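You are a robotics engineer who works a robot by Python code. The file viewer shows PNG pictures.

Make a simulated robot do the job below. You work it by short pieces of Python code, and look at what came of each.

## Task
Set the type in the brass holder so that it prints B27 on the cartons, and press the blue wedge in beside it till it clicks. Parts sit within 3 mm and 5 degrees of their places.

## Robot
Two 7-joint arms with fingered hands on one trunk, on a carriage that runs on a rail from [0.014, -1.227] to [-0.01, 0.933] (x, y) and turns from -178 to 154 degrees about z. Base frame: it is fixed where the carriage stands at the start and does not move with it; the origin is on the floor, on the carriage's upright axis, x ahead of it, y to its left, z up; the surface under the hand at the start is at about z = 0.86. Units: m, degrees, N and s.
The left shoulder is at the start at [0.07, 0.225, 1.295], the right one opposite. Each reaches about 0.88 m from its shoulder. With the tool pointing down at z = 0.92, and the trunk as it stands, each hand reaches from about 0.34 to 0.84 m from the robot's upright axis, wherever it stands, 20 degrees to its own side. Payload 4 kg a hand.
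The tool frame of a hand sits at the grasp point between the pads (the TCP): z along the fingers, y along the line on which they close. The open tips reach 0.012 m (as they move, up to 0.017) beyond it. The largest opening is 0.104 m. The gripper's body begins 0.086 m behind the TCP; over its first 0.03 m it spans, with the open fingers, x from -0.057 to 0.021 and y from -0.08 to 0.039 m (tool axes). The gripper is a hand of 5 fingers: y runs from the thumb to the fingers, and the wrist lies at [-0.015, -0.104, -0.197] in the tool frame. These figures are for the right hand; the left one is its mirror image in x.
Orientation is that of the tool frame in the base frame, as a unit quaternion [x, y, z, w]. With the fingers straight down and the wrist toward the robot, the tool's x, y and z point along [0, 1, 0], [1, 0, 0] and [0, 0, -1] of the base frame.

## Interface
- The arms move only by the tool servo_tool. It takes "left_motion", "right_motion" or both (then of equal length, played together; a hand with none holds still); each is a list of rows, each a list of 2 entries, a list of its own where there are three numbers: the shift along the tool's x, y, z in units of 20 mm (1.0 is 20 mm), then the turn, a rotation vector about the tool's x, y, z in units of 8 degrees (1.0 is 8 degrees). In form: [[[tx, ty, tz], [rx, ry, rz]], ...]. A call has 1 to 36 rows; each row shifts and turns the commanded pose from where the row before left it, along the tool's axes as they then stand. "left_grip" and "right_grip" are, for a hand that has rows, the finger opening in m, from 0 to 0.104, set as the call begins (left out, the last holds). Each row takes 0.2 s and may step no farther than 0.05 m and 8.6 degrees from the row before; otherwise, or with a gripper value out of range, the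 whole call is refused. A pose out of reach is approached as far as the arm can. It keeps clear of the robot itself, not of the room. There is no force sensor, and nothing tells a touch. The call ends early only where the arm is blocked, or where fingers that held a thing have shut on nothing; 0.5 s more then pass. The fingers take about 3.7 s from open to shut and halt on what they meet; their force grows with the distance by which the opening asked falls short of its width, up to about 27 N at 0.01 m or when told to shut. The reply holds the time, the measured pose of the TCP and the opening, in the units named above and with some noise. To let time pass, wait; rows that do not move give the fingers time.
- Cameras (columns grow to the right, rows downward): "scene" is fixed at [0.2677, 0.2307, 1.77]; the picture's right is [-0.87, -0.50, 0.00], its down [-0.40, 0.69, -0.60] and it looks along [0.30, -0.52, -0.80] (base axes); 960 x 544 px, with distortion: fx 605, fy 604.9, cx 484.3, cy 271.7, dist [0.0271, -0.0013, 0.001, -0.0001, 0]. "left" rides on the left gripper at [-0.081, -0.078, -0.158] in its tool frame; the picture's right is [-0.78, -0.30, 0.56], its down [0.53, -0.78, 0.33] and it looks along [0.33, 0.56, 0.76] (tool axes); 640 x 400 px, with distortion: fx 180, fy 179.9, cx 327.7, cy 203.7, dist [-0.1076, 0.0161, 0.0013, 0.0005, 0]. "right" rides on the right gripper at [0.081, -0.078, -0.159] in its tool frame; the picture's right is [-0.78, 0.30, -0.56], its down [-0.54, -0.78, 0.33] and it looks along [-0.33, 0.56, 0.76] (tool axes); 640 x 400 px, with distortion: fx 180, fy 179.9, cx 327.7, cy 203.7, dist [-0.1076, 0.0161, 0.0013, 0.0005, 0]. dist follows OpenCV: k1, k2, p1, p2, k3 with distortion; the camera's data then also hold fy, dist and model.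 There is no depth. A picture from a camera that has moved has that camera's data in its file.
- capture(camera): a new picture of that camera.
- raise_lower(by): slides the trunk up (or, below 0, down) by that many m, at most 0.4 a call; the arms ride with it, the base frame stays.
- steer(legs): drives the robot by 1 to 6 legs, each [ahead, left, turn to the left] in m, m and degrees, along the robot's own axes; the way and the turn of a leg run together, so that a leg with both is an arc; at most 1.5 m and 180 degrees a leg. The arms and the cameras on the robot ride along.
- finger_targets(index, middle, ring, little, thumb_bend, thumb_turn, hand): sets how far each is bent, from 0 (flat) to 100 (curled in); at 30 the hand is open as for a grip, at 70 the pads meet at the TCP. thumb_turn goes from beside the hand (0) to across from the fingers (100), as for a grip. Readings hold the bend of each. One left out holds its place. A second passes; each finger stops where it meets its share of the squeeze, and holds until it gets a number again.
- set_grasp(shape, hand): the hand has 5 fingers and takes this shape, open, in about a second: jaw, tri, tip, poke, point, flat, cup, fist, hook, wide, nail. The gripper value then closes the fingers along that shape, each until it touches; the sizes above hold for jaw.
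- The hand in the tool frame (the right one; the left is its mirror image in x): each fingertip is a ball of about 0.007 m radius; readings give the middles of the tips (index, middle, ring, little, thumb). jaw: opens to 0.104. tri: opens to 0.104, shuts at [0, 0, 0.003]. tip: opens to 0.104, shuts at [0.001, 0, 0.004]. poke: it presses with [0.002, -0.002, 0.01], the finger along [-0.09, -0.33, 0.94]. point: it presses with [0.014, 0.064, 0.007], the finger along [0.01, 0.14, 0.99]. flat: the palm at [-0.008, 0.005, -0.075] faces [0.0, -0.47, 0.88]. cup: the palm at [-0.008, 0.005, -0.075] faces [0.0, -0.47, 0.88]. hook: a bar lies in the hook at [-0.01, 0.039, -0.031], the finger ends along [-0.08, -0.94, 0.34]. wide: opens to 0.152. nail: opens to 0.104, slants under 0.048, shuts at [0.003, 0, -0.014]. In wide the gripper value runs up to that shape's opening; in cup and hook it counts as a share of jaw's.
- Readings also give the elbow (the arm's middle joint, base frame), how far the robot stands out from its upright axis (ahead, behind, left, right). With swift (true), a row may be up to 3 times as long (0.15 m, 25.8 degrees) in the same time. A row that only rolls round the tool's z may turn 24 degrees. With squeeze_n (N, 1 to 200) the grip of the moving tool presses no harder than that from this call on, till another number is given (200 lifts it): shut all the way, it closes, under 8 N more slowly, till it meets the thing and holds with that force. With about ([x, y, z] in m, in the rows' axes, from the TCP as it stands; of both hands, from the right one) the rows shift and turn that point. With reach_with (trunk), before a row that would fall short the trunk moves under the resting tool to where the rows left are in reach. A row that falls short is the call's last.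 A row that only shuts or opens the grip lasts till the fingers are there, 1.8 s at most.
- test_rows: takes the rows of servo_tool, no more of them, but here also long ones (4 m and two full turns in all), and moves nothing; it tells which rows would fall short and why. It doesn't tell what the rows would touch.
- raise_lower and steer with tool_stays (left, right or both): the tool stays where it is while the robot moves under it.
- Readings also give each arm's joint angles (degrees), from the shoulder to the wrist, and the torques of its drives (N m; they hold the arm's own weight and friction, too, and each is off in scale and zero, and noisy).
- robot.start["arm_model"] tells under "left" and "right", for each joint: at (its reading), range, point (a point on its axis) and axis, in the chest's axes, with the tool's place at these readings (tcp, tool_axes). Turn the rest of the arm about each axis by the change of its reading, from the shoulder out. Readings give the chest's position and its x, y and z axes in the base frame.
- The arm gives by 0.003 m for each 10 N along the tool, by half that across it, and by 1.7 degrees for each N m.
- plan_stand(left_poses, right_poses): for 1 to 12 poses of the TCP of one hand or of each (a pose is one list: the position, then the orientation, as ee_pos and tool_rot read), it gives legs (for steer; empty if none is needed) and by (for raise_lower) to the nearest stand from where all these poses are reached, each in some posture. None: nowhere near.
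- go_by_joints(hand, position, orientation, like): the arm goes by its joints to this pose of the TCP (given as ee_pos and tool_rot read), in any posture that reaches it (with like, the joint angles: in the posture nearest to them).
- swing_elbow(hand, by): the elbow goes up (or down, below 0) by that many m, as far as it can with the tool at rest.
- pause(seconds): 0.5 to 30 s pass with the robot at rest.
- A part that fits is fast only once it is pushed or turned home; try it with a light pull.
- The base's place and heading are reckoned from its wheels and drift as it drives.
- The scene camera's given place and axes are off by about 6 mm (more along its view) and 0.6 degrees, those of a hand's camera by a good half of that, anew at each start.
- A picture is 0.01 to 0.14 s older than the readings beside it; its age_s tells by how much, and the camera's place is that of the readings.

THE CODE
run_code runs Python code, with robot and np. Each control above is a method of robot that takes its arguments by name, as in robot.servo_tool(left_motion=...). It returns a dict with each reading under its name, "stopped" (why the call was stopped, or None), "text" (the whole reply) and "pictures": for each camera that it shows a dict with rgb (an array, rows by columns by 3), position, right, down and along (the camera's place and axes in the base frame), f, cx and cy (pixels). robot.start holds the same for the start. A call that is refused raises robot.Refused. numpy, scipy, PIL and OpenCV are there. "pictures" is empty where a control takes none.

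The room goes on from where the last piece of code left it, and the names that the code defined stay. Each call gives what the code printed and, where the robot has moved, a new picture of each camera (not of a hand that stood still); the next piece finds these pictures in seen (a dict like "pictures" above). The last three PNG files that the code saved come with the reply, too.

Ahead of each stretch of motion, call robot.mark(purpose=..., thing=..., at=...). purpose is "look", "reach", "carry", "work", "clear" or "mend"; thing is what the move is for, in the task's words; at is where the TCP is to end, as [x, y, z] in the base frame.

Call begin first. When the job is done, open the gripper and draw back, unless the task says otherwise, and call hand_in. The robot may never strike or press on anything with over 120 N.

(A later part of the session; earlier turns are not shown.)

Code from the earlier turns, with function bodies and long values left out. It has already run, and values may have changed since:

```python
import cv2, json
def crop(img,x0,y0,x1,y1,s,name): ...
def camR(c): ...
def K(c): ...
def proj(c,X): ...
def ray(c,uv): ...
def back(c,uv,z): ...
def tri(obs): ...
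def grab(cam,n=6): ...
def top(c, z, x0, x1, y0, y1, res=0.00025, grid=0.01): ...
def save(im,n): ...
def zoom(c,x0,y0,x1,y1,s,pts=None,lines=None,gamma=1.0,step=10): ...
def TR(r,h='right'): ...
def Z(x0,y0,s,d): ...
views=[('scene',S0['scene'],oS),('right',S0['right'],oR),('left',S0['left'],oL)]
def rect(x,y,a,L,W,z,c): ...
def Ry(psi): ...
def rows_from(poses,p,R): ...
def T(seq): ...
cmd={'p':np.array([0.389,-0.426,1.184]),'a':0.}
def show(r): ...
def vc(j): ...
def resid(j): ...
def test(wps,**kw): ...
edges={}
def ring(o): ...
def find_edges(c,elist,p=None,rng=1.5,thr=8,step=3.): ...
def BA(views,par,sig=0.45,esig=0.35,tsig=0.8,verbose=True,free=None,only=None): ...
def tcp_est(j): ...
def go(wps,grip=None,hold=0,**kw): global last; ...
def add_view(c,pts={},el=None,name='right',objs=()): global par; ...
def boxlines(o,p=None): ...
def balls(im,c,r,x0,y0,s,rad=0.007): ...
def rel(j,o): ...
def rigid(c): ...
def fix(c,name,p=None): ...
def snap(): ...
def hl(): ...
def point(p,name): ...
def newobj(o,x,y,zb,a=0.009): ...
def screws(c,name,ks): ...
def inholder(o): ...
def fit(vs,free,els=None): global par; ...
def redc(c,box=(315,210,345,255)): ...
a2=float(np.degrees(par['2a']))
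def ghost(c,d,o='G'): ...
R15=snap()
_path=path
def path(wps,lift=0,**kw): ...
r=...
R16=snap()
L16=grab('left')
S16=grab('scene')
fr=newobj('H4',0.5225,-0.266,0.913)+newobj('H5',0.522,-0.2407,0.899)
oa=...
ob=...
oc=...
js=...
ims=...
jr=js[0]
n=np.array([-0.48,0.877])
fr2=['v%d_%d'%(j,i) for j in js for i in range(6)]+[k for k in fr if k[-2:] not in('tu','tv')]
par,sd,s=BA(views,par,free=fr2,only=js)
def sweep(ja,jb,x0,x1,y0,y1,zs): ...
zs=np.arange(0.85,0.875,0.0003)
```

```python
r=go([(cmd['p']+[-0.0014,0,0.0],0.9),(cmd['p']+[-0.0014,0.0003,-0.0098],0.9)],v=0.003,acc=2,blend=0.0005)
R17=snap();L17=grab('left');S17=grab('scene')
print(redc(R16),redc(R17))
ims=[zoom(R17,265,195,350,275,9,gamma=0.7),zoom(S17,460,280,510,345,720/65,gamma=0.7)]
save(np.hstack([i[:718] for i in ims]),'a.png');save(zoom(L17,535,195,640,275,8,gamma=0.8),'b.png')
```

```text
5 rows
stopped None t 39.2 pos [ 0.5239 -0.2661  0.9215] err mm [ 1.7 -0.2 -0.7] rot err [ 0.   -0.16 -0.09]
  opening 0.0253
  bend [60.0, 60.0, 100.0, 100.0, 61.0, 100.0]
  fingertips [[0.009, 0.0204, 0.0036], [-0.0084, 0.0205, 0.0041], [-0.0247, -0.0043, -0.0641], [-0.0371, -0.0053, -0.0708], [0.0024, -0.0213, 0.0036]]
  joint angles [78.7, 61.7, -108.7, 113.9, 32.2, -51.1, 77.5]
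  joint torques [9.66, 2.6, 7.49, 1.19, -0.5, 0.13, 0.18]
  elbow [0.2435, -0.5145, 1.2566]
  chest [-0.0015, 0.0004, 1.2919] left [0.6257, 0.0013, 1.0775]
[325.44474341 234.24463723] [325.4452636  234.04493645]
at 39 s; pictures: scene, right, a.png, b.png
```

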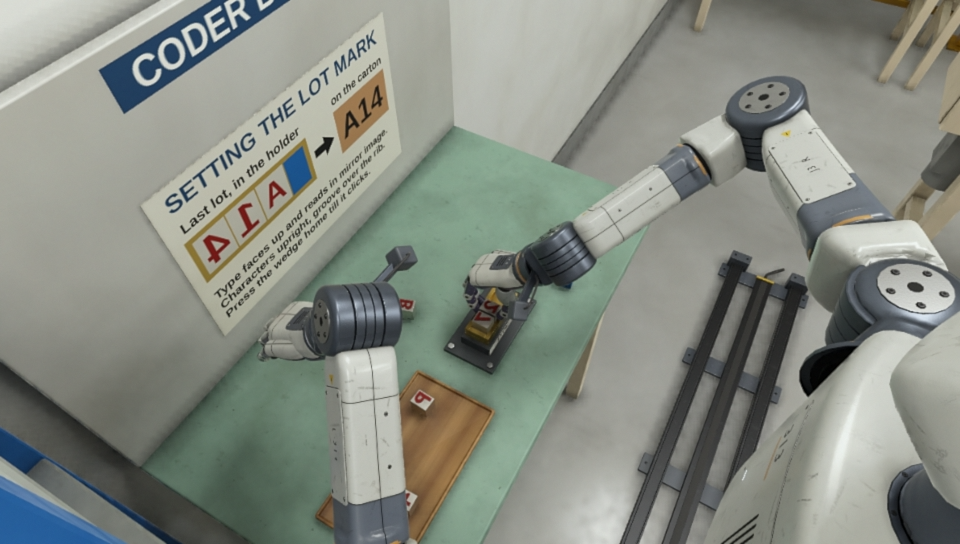

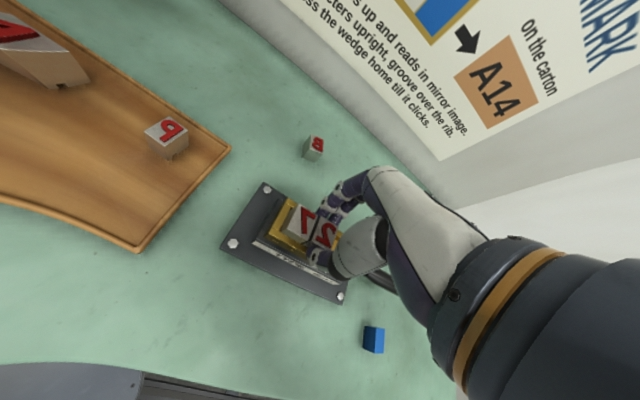

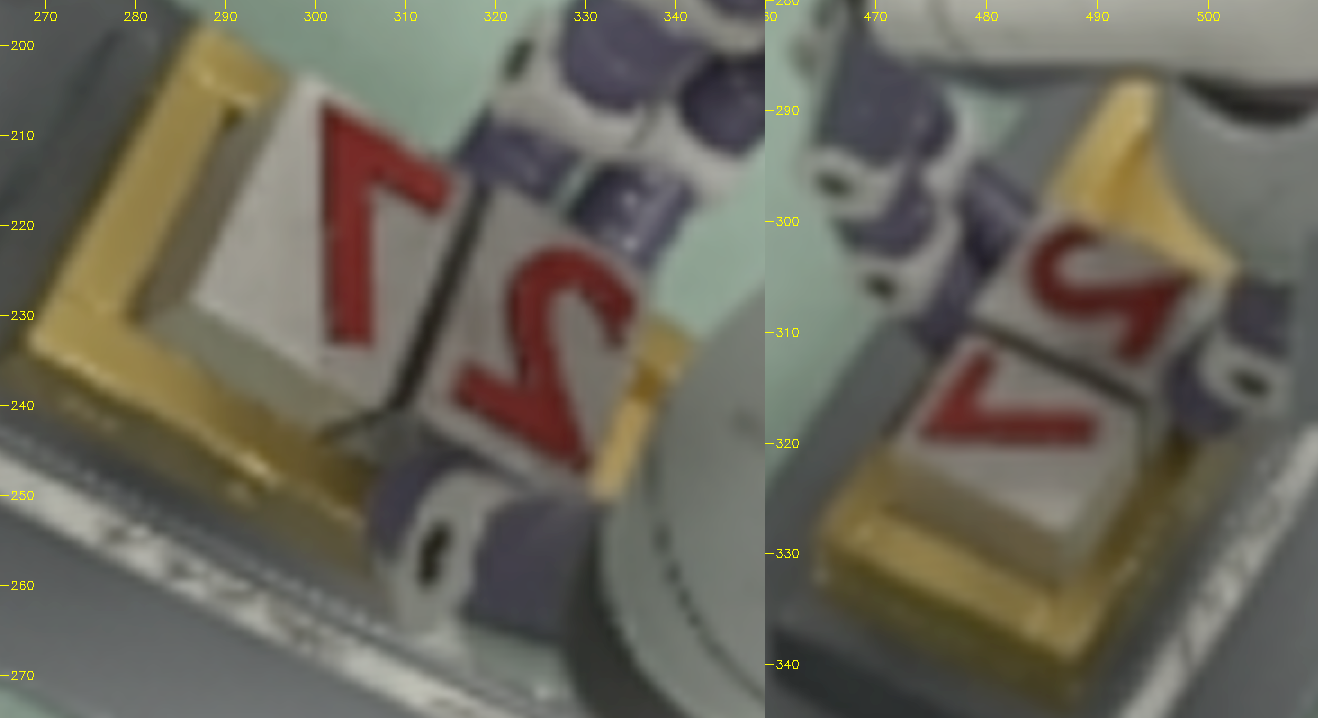

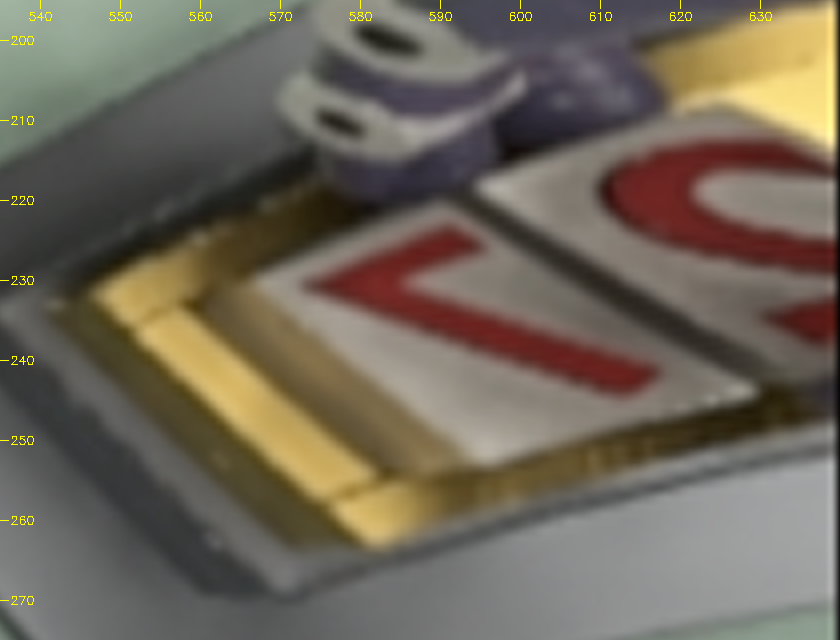

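```python
r=go([(cmd['p']+[0,0.0024,-0.0008],0.9)],v=0.0015,acc=1)
R18=snap();L18=grab('left');S18=grab('scene')
print(redc(R17,(314,219,340,250)),redc(R18,(314,219,340,250)),'scene 7',redc(S17,(470,314,492,323)),redc(S18,(470,314,492,323)))
ims=[zoom(R18,265,195,350,275,9,gamma=0.7),zoom(S18,460,280,510,345,720/65,gamma=0.7)]
save(np.hstack([i[:718] for i in ims]),'a.png');save(zoom(L18,535,195,640,275,8,gamma=0.8),'b.png')
```

```text
2 rows
stopped None t 40.0 pos [ 0.522  -0.2643  0.9221] err mm [-0.2 -0.8  0.7] rot err [-0.08 -0.24 -0.09]
  opening 0.0253
  bend [60.0, 60.0, 100.0, 100.0, 61.0, 100.0]
  fingertips [[0.009, 0.0204, 0.0036], [-0.0084, 0.0205, 0.0041], [-0.0247, -0.0043, -0.0641], [-0.0371, -0.0053, -0.0708], [0.0024, -0.0213, 0.0036]]
  joint angles [78.5, 61.4, -108.5, 114.0, 31.9, -51.5, 77.9]
  joint torques [9.13, 2.01, 7.21, 1.23, -0.39, 0.08, 0.13]
  elbow [0.2457, -0.5137, 1.2513]
  chest [-0.0018, 0.0004, 1.2919] left [0.6255, 0.0013, 1.0776]
[325.48670009 234.11698748] [325.58407313 234.08705977] scene 7 [481.11160642 317.7406357 ] [481.13841528 317.85666573]
at 40 s; pictures: scene, a.png, b.png
```

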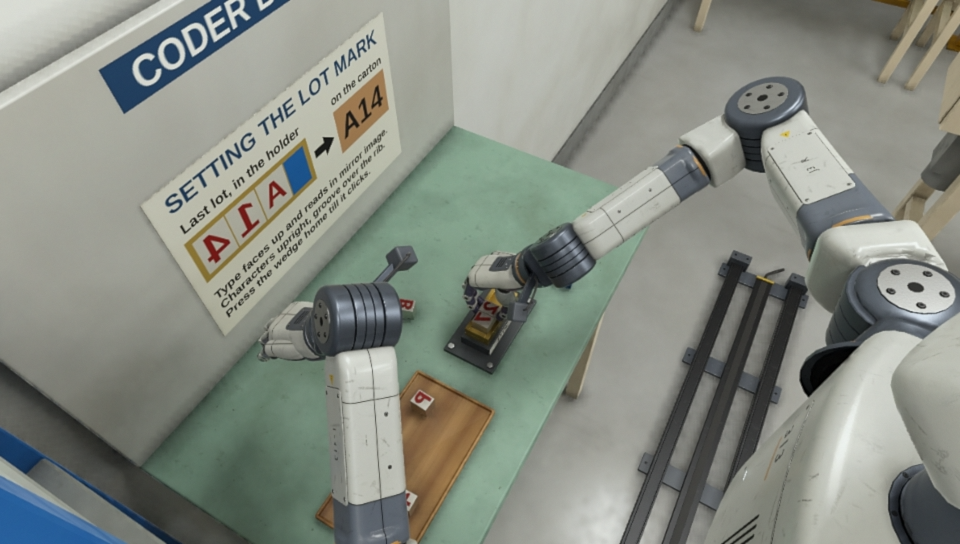

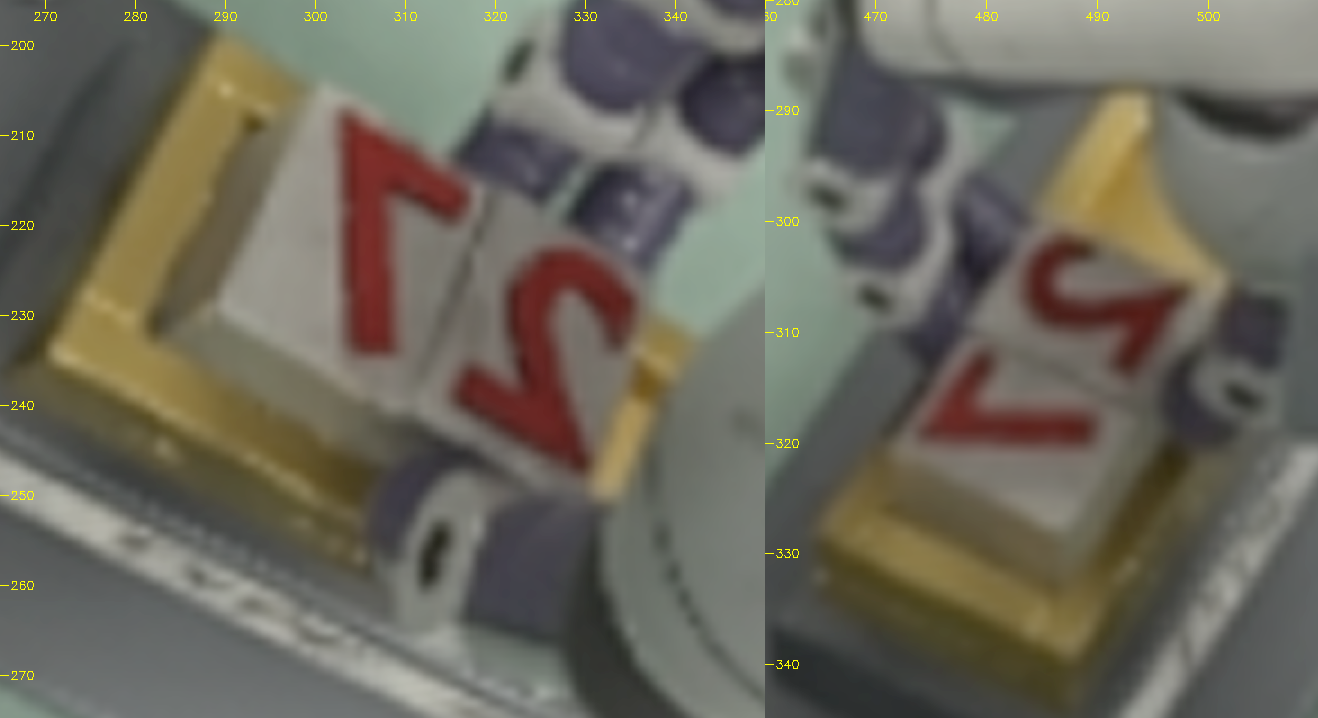

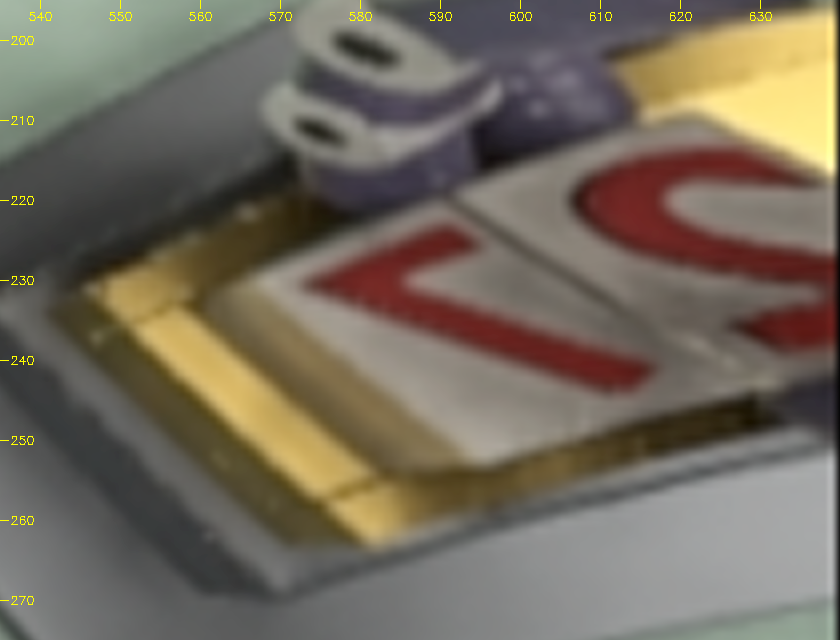

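```python
r=go([(cmd['p']+[0,0.0011,-0.0003],0.9)],v=0.0015,acc=1)
R19=snap();S19=grab('scene')
print(redc(R19,(316,222,340,250)),redc(R18,(316,222,340,250)),'scene 7',redc(S19,(470,315,492,323)),redc(S18,(470,315,492,323)))
robot.mark(purpose='clear',thing='type 2',at=[0.522,-0.2624,0.96])
r=go([],grip=0.042,hold=1)
R20=snap();L20=grab('left');S20=grab('scene')
print('scene 7',redc(S20,(470,315,492,323)),'scene 2',redc(S19,(480,298,500,311)),redc(S20,(480,298,500,311)))
ims=[zoom(R20,265,195,350,275,9,gamma=0.7),zoom(S20,460,280,510,345,720/65,gamma=0.7)]
save(np.hstack([i[:718] for i in ims]),'a.png');save(zoom(L20,535,195,640,275,8,gamma=0.8),'b.png')
```

```text
1 rows
stopped None t 40.4 pos [ 0.5246 -0.263   0.9213] err mm [ 2.4 -0.6  0.2] rot err [-0.08 -0.24 -0.09]
  opening 0.0252
  bend [60.0, 60.0, 100.0, 100.0, 61.0, 100.0]
  fingertips [[0.009, 0.0204, 0.0036], [-0.0084, 0.0205, 0.0041], [-0.0247, -0.0043, -0.0641], [-0.0371, -0.0053, -0.0708], [0.0024, -0.0213, 0.0036]]
  joint angles [78.4, 61.2, -108.5, 114.0, 31.9, -51.6, 77.9]
  joint torques [9.0, 1.61, 6.87, 1.63, -0.32, 0.14, 0.18]
  elbow [0.2457, -0.5137, 1.2513]
  chest [-0.0018, 0.0003, 1.2919] left [0.6254, 0.0012, 1.0775]
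[325.699477   234.24313928] [325.65191253 234.18358958] scene 7 [480.76182423 318.29394916] [481.27024394 318.05252203]
1 rows
stopped None t 41.8 pos [ 0.5223 -0.2617  0.9201] err mm [ 0.1  0.7 -1. ] rot err [ 0.    0.   -0.09]
  opening 0.0438
  bend [54.0, 54.0, 96.0, 97.0, 52.0, 100.0]
  fingertips [[0.009, 0.0288, 0.0034], [-0.0079, 0.0279, 0.0043], [-0.0243, -0.0075, -0.0566], [-0.0377, -0.0075, -0.0641], [0.0002, -0.0285, 0.0019]]
  joint angles [78.3, 61.1, -108.5, 113.9, 31.9, -51.6, 78.0]
  joint torques [10.51, 2.29, 7.84, 1.5, -0.54, 0.04, 0.12]
  elbow [0.248, -0.5156, 1.2516]
  chest [-0.0014, 0.0004, 1.2919] left [0.6258, 0.0014, 1.0774]
scene 7 [480.78406686 318.38743334] scene 2 [489.08496189 307.42849662] [488.85060092 307.99623909]
at 42 s; pictures: scene, right, a.png, b.png
```

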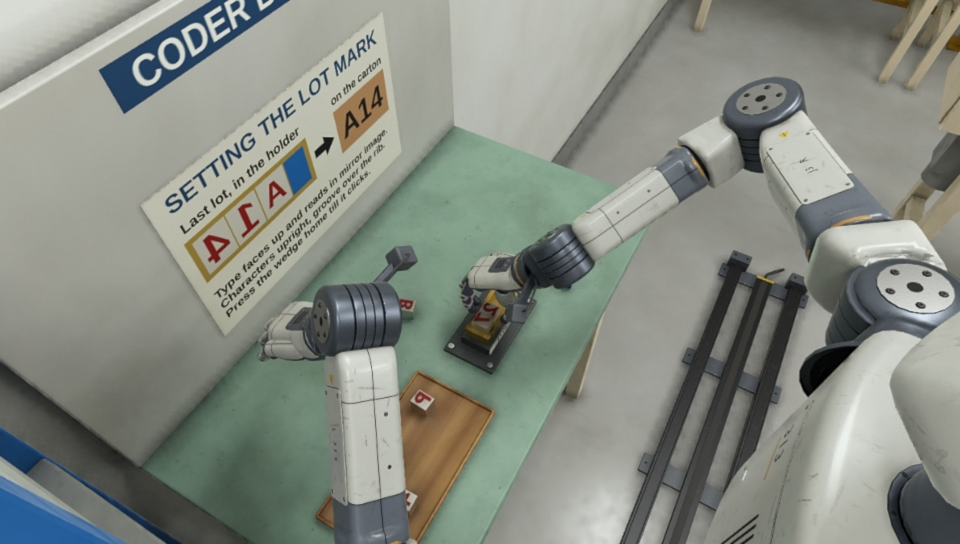

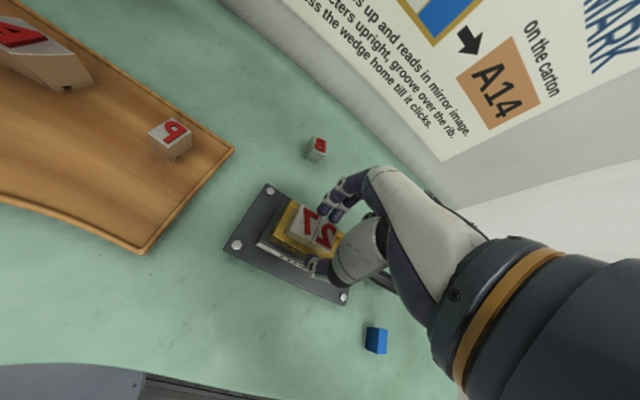

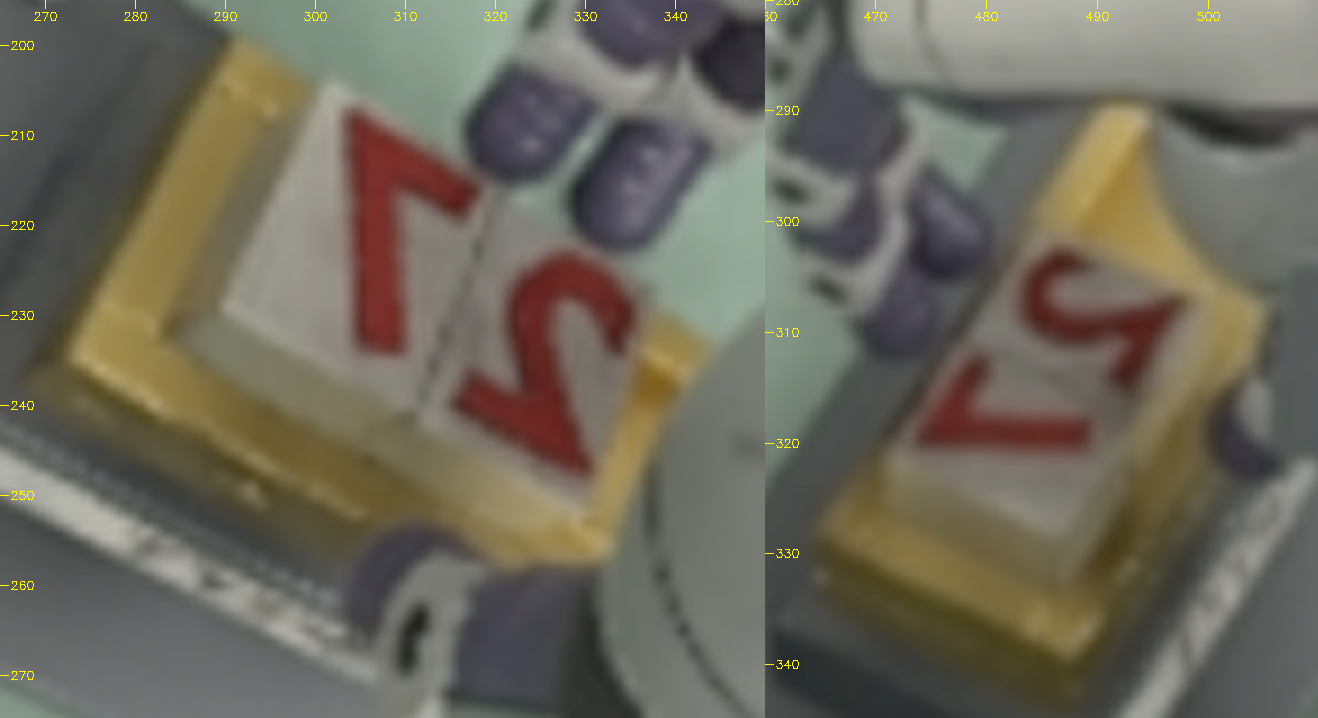

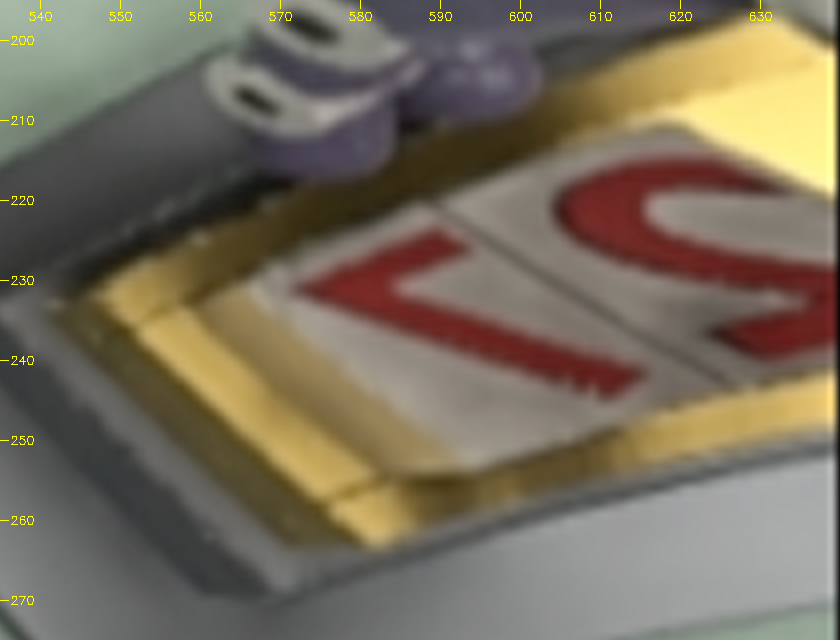

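```python
aB=float(np.degrees(par['Ba']));pB=[float(par['Bx']),float(par['By'])]
robot.mark(purpose='reach',thing='type B',at=pB+[0.880])
r=go([(cmd['p']+[0,0,0.042],0.9),(pB+[0.952],aB),(pB+[0.905],aB)],v=0.03,blend=0.02)
R21=snap();c=fix(R21,'right');S21=grab('scene')
save(np.hstack([zoom(c,280,200,345,275,9,gamma=0.6),zoom(c,280,200,345,275,9,lines=ghost(c,[-0.0003,-0.0005,0.0175]),gamma=0.6)]),'a.png')
```

```text
10 rows
stopped None t 44.3 pos [ 0.6672 -0.2188  0.904 ] err mm [ 0.6  0.5 -1. ] rot err [ 0.03 -0.16  0.04]
  opening 0.0438
  bend [54.0, 54.0, 95.0, 96.0, 52.0, 100.0]
  fingertips [[0.009, 0.0288, 0.0034], [-0.0079, 0.0279, 0.0043], [-0.025, -0.0068, -0.0543], [-0.0367, -0.0087, -0.0619], [0.0002, -0.0285, 0.0019]]
  joint angles [82.0, 40.3, -111.1, 77.2, 67.4, -29.1, 34.0]
  joint torques [14.27, 2.11, 8.18, -0.78, -0.22, 0.34, 0.13]
  elbow [0.3359, -0.4296, 1.2472]
  chest [0.0002, 0.0014, 1.2912] left [0.6259, 0.0015, 1.0773]
at 44 s; pictures: scene, right, a.png
```

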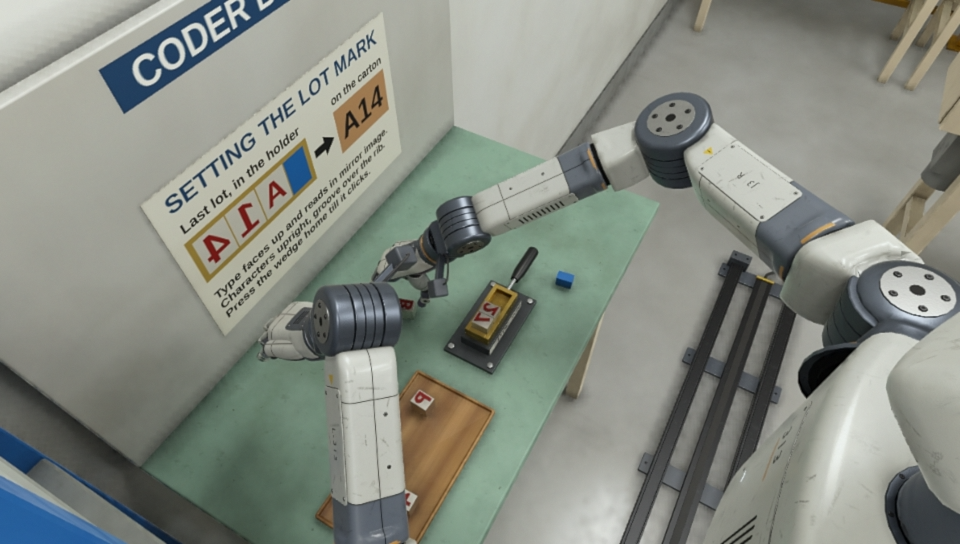

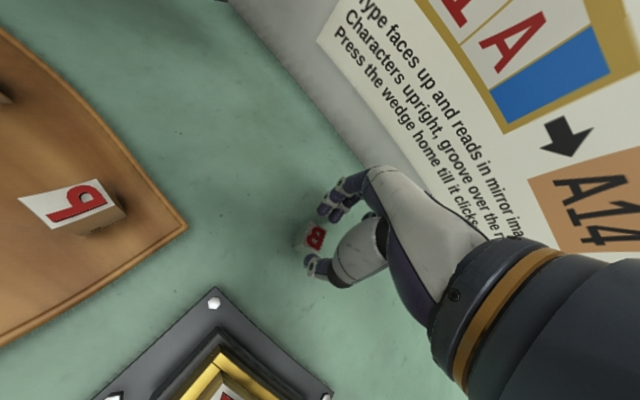

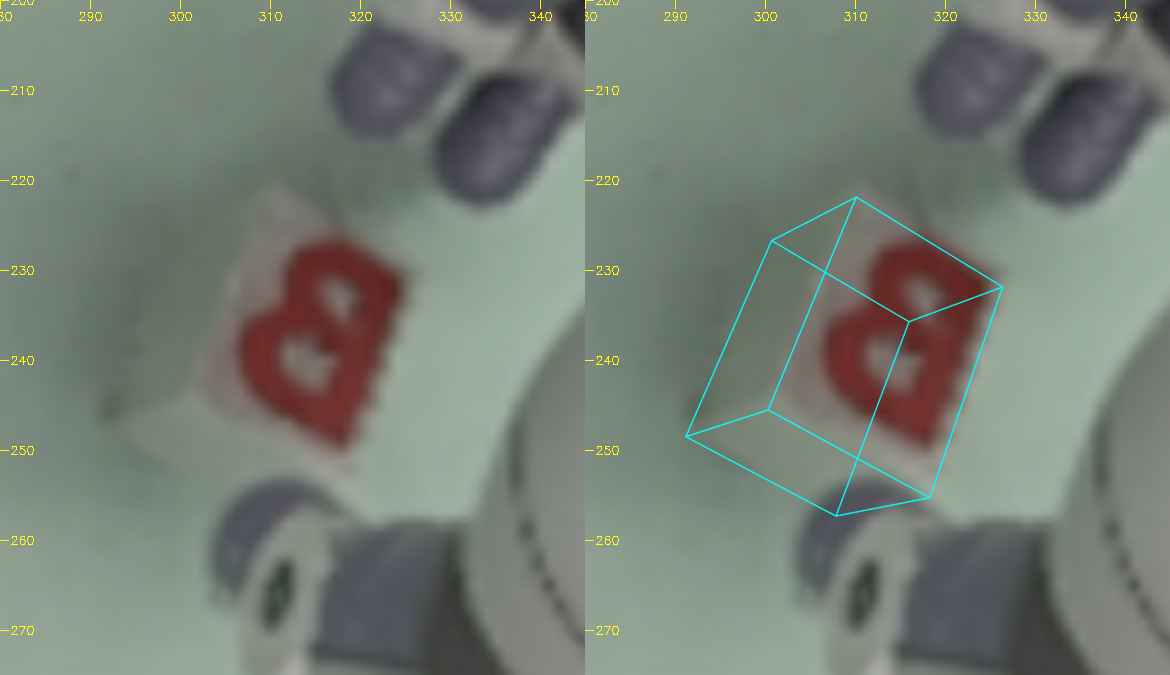

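```python
tg=cmd['p']+cmd['R']@[0.0,0.002,0];
r=go([([tg[0],tg[1],0.898],aB),([tg[0],tg[1],0.8805],aB)],v=0.012,blend=0.004)
R22=snap();c=fix(R22,'right')
save(np.hstack([zoom(c,290,200,350,275,10,gamma=0.6),zoom(c,290,200,350,275,10,lines=ghost(c,[-0.0003,-0.0007,-0.0065]),gamma=0.6)]),'a.png')
```

```text
5 rows
stopped None t 45.6 pos [ 0.6704 -0.2186  0.8791] err mm [ 2.   0.  -1.4] rot err [ 0.03 -0.16  0.04]
  opening 0.0438
  bend [54.0, 54.0, 95.0, 96.0, 52.0, 100.0]
  fingertips [[0.009, 0.0288, 0.0034], [-0.0079, 0.0279, 0.0043], [-0.025, -0.0068, -0.0543], [-0.0367, -0.0087, -0.0619], [0.0002, -0.0285, 0.0019]]
  joint angles [79.1, 38.5, -110.8, 73.8, 66.6, -27.0, 33.7]
  joint torques [14.18, 2.12, 7.48, -0.2, -0.25, 0.53, 0.2]
  elbow [0.3398, -0.4222, 1.2324]
  chest [0.0, 0.0012, 1.2912] left [0.6258, 0.0014, 1.0774]
at 46 s; pictures: scene, right, a.png
```

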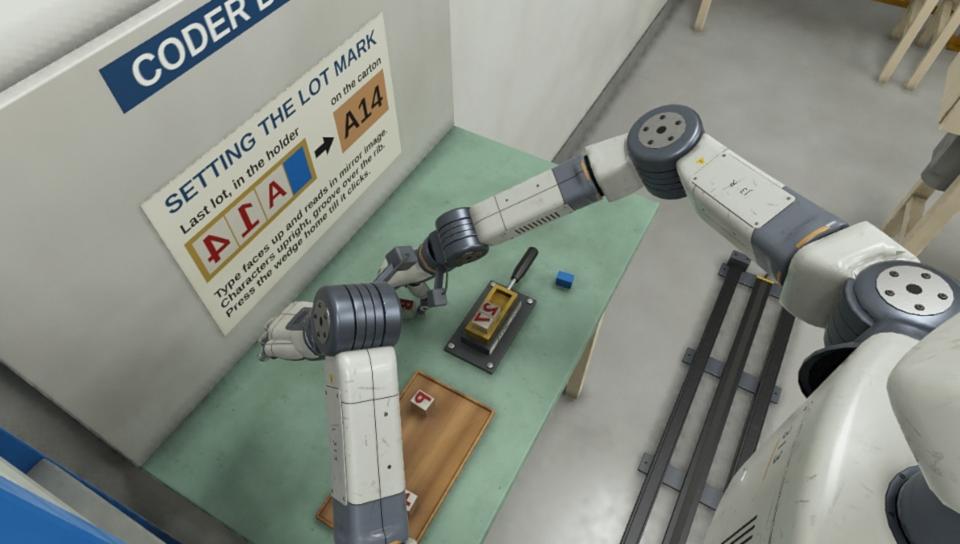

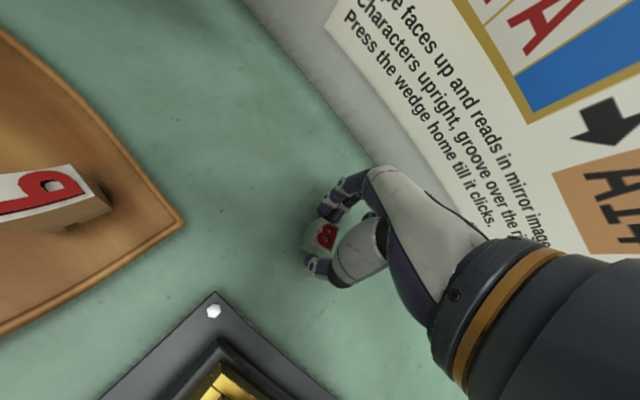

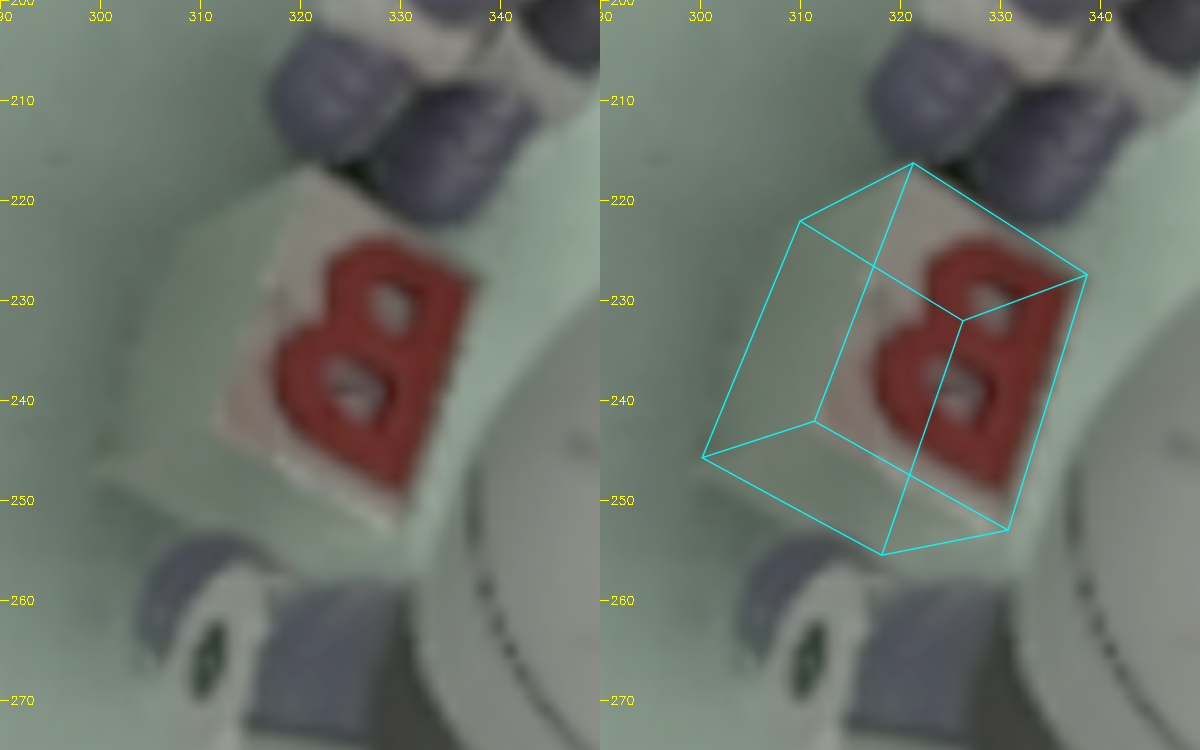

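```python
r=go([],grip=0.0,hold=1,squeeze_n=7)
R23=snap()
if 0.025<r['right_opening']<0.030:
    robot.mark(purpose='carry',thing='type B',at=[0.523,-0.286,0.921])
    r=go([(cmd['p']+[0,0,0.06],aB),([0.57,-0.277,0.96],5),([0.5232,-0.2895,0.958],0.7),([0.5232,-0.2895,0.934],0.7)],lift=1,v=0.022,w=7,blend=0.012)
R24=snap();S24=grab('scene')
print(redc(R23),redc(R24))
ims=[zoom(R24,265,195,350,275,9,gamma=0.7),zoom(S24,465,272,515,337,720/65,gamma=0.7)]
save(np.hstack([i[:718] for i in ims]),'a.png')
```

```text
1 rows
stopped None t 47.4 pos [ 0.6703 -0.2188  0.8795] err mm [ 1.9 -0.2 -1. ] rot err [ 0.03 -0.16  0.04]
  opening 0.0243
  bend [62.0, 62.0, 98.0, 100.0, 58.0, 100.0]
  fingertips [[0.0088, 0.018, 0.0033], [-0.0077, 0.0172, 0.0044], [-0.0248, -0.0071, -0.0594], [-0.0362, -0.0068, -0.0672], [0.0, -0.0233, 0.0028]]
  joint angles [79.1, 38.5, -110.8, 73.9, 66.5, -27.0, 33.8]
  joint torques [14.52, 2.16, 7.77, -0.52, -0.09, 0.43, 0.13]
  elbow [0.3398, -0.4222, 1.2324]
  chest [-0.0001, 0.0012, 1.2912] left [0.6257, 0.0013, 1.0774]
[326.58898846 236.36901958] [326.57858386 236.39148724]
at 47 s; pictures: scene, right, a.png
```

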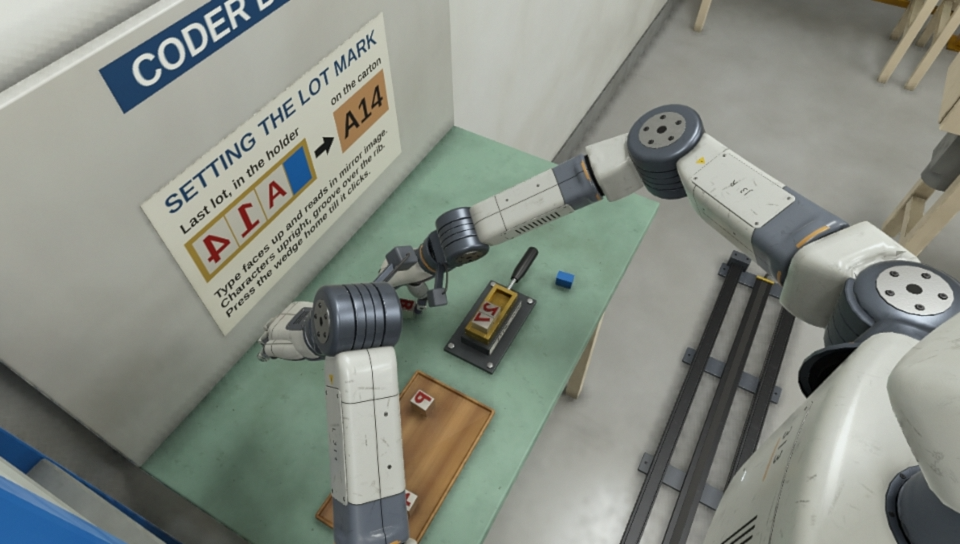

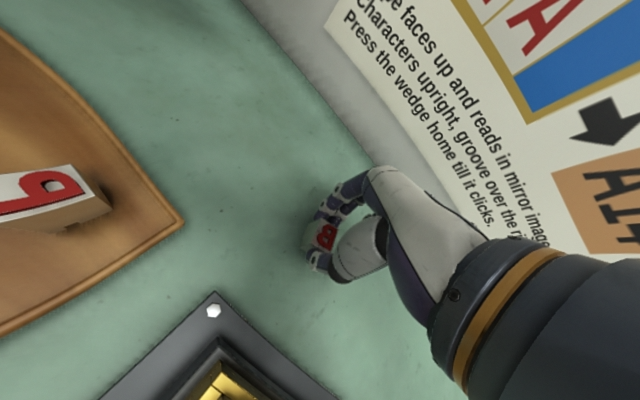

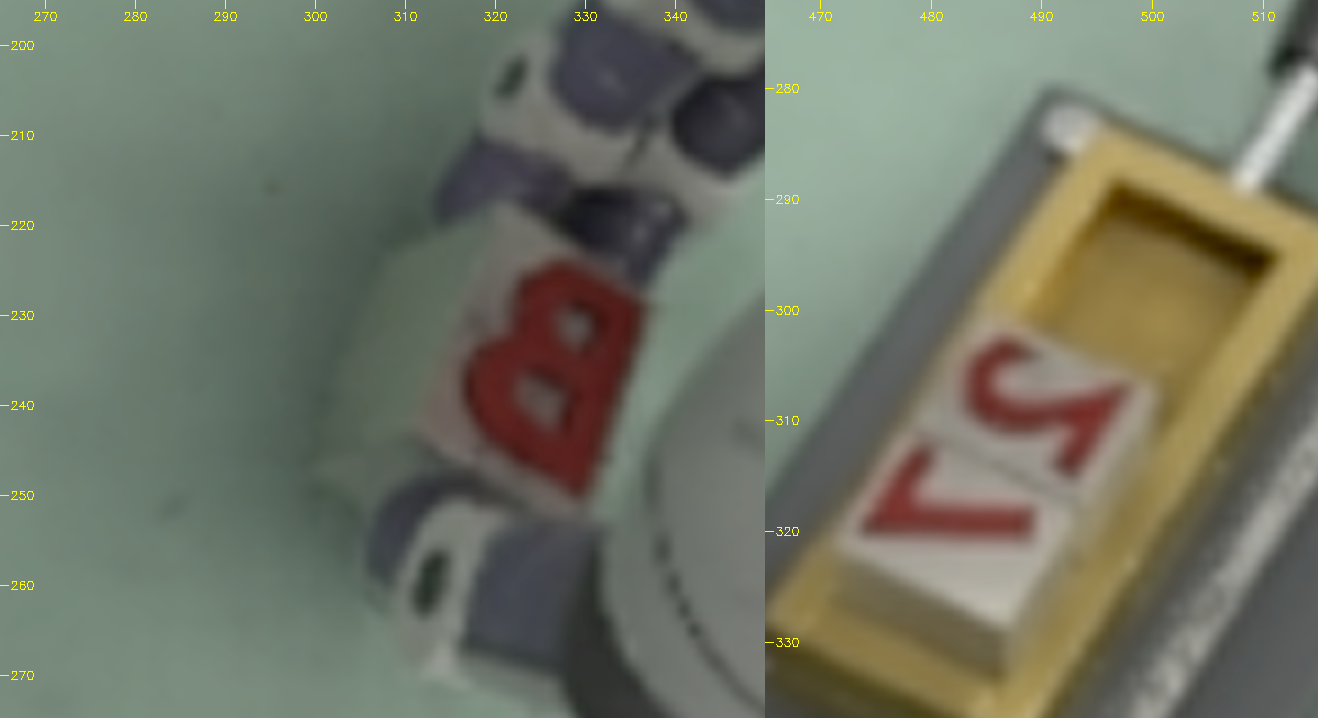

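```python
robot.mark(purpose='carry',thing='type B',at=[0.525,-0.286,0.921])
r=go([(cmd['p']+[0,0,0.06],aB),([0.57,-0.277,0.96],5),([0.5247,-0.2895,0.958],0.7),([0.5247,-0.2895,0.934],0.7)],lift=1,v=0.022,w=7,blend=0.012)
R24=snap();S24=grab('scene')
print(redc(R23,(316,222,340,253)),redc(R24,(316,222,340,253)))
ims=[zoom(R24,255,185,350,275,9,gamma=0.7),zoom(S24,465,272,515,337,810/65,gamma=0.7)]
save(np.hstack([i[:808] for i in ims]),'a.png')
```

```text
15 rows
stopped None t 50.8 pos [ 0.5258 -0.291   0.933 ] err mm [ 1.1 -1.5 -1. ] rot err [-0.16 -0.   -0.05]
  opening 0.0242
  bend [62.0, 62.0, 100.0, 100.0, 58.0, 100.0]
  fingertips [[0.0088, 0.018, 0.0033], [-0.0077, 0.0172, 0.0044], [-0.0258, -0.0046, -0.0651], [-0.0372, -0.0049, -0.0706], [0.0, -0.0233, 0.0028]]
  joint angles [80.5, 65.1, -108.4, 113.4, 36.2, -49.2, 72.4]
  joint torques [10.26, 2.2, 7.78, 1.1, -0.63, 0.18, 0.13]
  elbow [0.2265, -0.5267, 1.2596]
  chest [0.0001, 0.0006, 1.2931] left [0.6258, 0.0013, 1.0773]
[326.58898846 236.36901958] [326.57523812 236.666237  ]
at 51 s; pictures: scene, right, a.png
```

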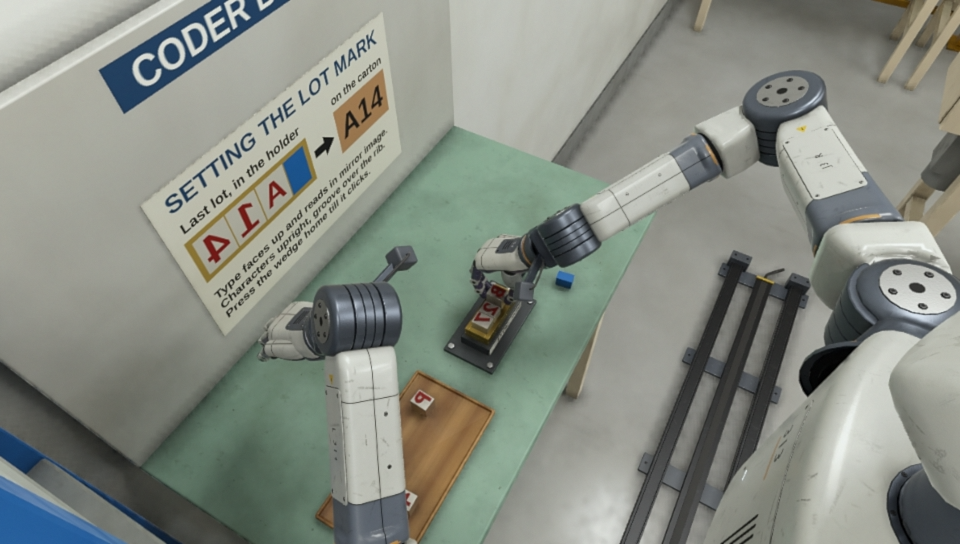

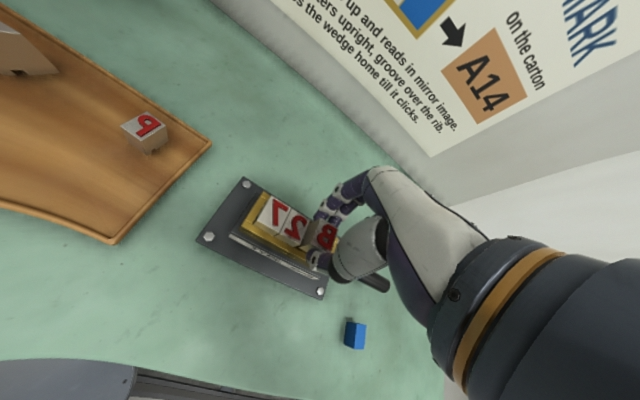

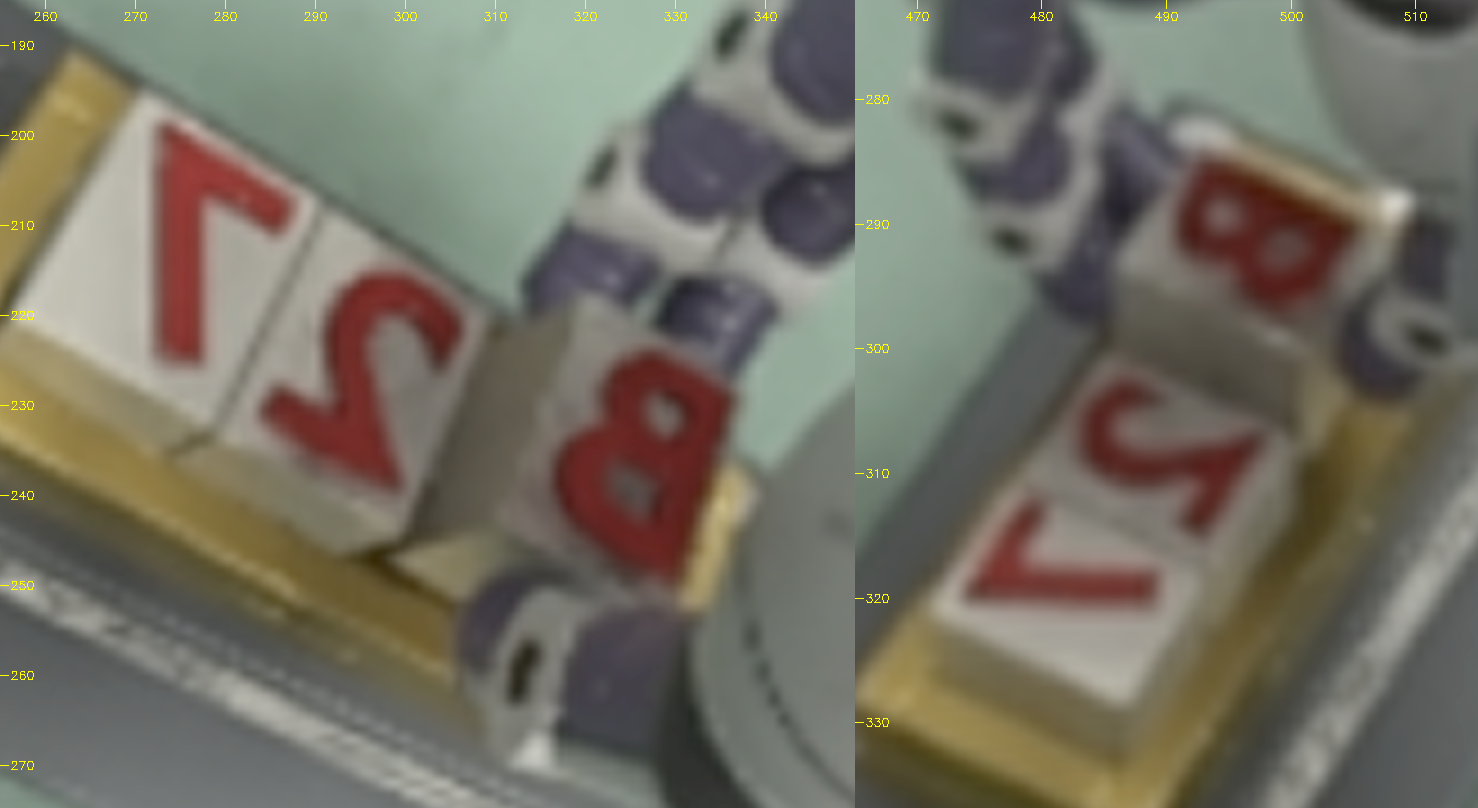

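```python
fr=newobj('H6',0.5225,-0.29,0.9155)+newobj('H7',0.522,-0.262,0.901)
oa={**screws(R24,'right',['FL','NL','NR']),**Z(255,185,9,{'ho_FL':(70,48),'H7_FL':(329,208),'H7_NL':(212,433),'H7_NR':(399,533),'H7_FR':(490,311),'H6_FL':(584,294),'H6_NL':(491,529),'H6_NR':(671,616),'H6_FR':(748,392),'H6_NLb':(381,559)})}
oc={**screws(S24,'scene',['FL','NL']),**Z(465,272,810/65,{'H6_FL':(1110-855,265),'H6_NL':(1308-855,358)})}
js=fit([('right',R24,oa),('scene',S24,oc)],[k for k in fr if k[-2:] not in('tu','tv') and k!='H6zb'],[ring('H6')[:2]+[('H6_NLb','H6_NRb',0,0.4)]+ring('H7')[:3]+[('ho_FL','ho_NL')]+ring('P')+ring('w'),[]])
inholder('H6');inholder('H7');print(tcp_est(js[0])[0]);rel(js[0],'H6')
save(zoom(vc(js[0]),255,185,350,275,9,lines=hl()+boxlines('H6')+boxlines('H7'),gamma=0.7),'a.png')
```

```text
rms 0.8684826156485056
H6x 0.5227(0.2); H6y -0.2905(0.2); H6a 0.0072(10.6); H7x 0.5239(0.7); H7y -0.2641(0.5); H7zb 0.8976(1.5); H7a 0.0259(11.1)
H6 across 0.0 along -18.7 (left face 52.4 from left wall, right face 15.0 from right wall) bottom over floor 17.5 over rim 6.6 yaw -0.1 tilt 0.0 0.0
H7 across 1.5 along 7.7 (left face 25.9 from left wall, right face 41.4 from right wall) bottom over floor -0.4 over rim -11.3 yaw 1.0 tilt 0.0 0.0
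[ 0.52551593 -0.29084369  0.93339029]
H6 top centre [ 0.5227 -0.2905  0.9396] in tool mm [ 0.3 -2.8 -6.2]
at 51 s; pictures: a.png
```

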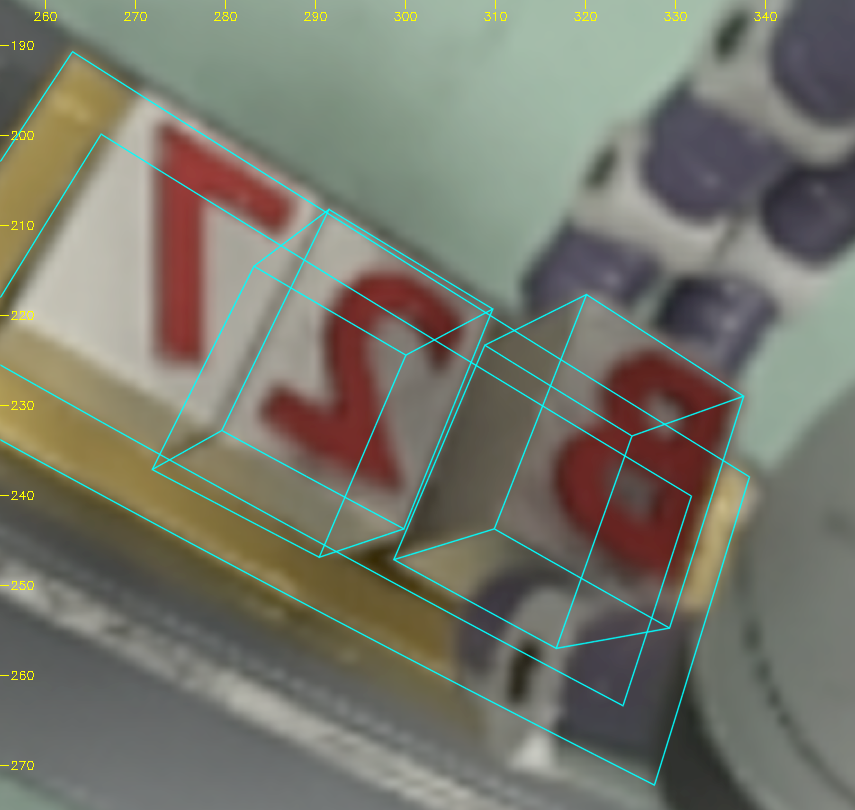

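```python
r=go([([0.5249,-0.2885,0.931],0.7),([0.5249,-0.2885,0.922],0.7),([0.5249,-0.2862,0.9212],0.7)],v=0.003,acc=2,blend=0.001)
R25=snap();S25=grab('scene')
print(redc(R24,(317,222,340,253)),redc(R25,(317,222,340,253)),'scene 7',redc(S24,(470,315,492,323)),redc(S25,(470,315,492,323)))
ims=[zoom(R25,255,185,350,275,9,gamma=0.7),zoom(S25,465,272,515,337,810/65,gamma=0.7)]
save(np.hstack([i[:808] for i in ims]),'a.png')
```

```text
6 rows
stopped None t 52.4 pos [ 0.5264 -0.2865  0.9222] err mm [ 1.5 -0.3  1. ] rot err [-0.24 -0.08 -0.05]
  opening 0.0241
  bend [62.0, 62.0, 100.0, 100.0, 58.0, 100.0]
  fingertips [[0.0082, 0.0165, 0.0041], [-0.0077, 0.0172, 0.0044], [-0.0258, -0.0046, -0.0651], [-0.0372, -0.0049, -0.0706], [0.0, -0.0233, 0.0028]]
  joint angles [79.6, 63.6, -109.7, 112.4, 33.7, -48.5, 75.0]
  joint torques [9.2, 1.86, 7.2, 2.32, -0.42, 0.17, 0.2]
  elbow [0.2321, -0.5218, 1.2579]
  chest [0.0008, -0.0001, 1.2941] left [0.6255, 0.0012, 1.0776]
[326.57523812 236.666237  ] [326.9001706  236.76841385] scene 7 [480.72255987 318.31115141] [480.62253932 318.45246196]
at 52 s; pictures: scene, right, a.png
```

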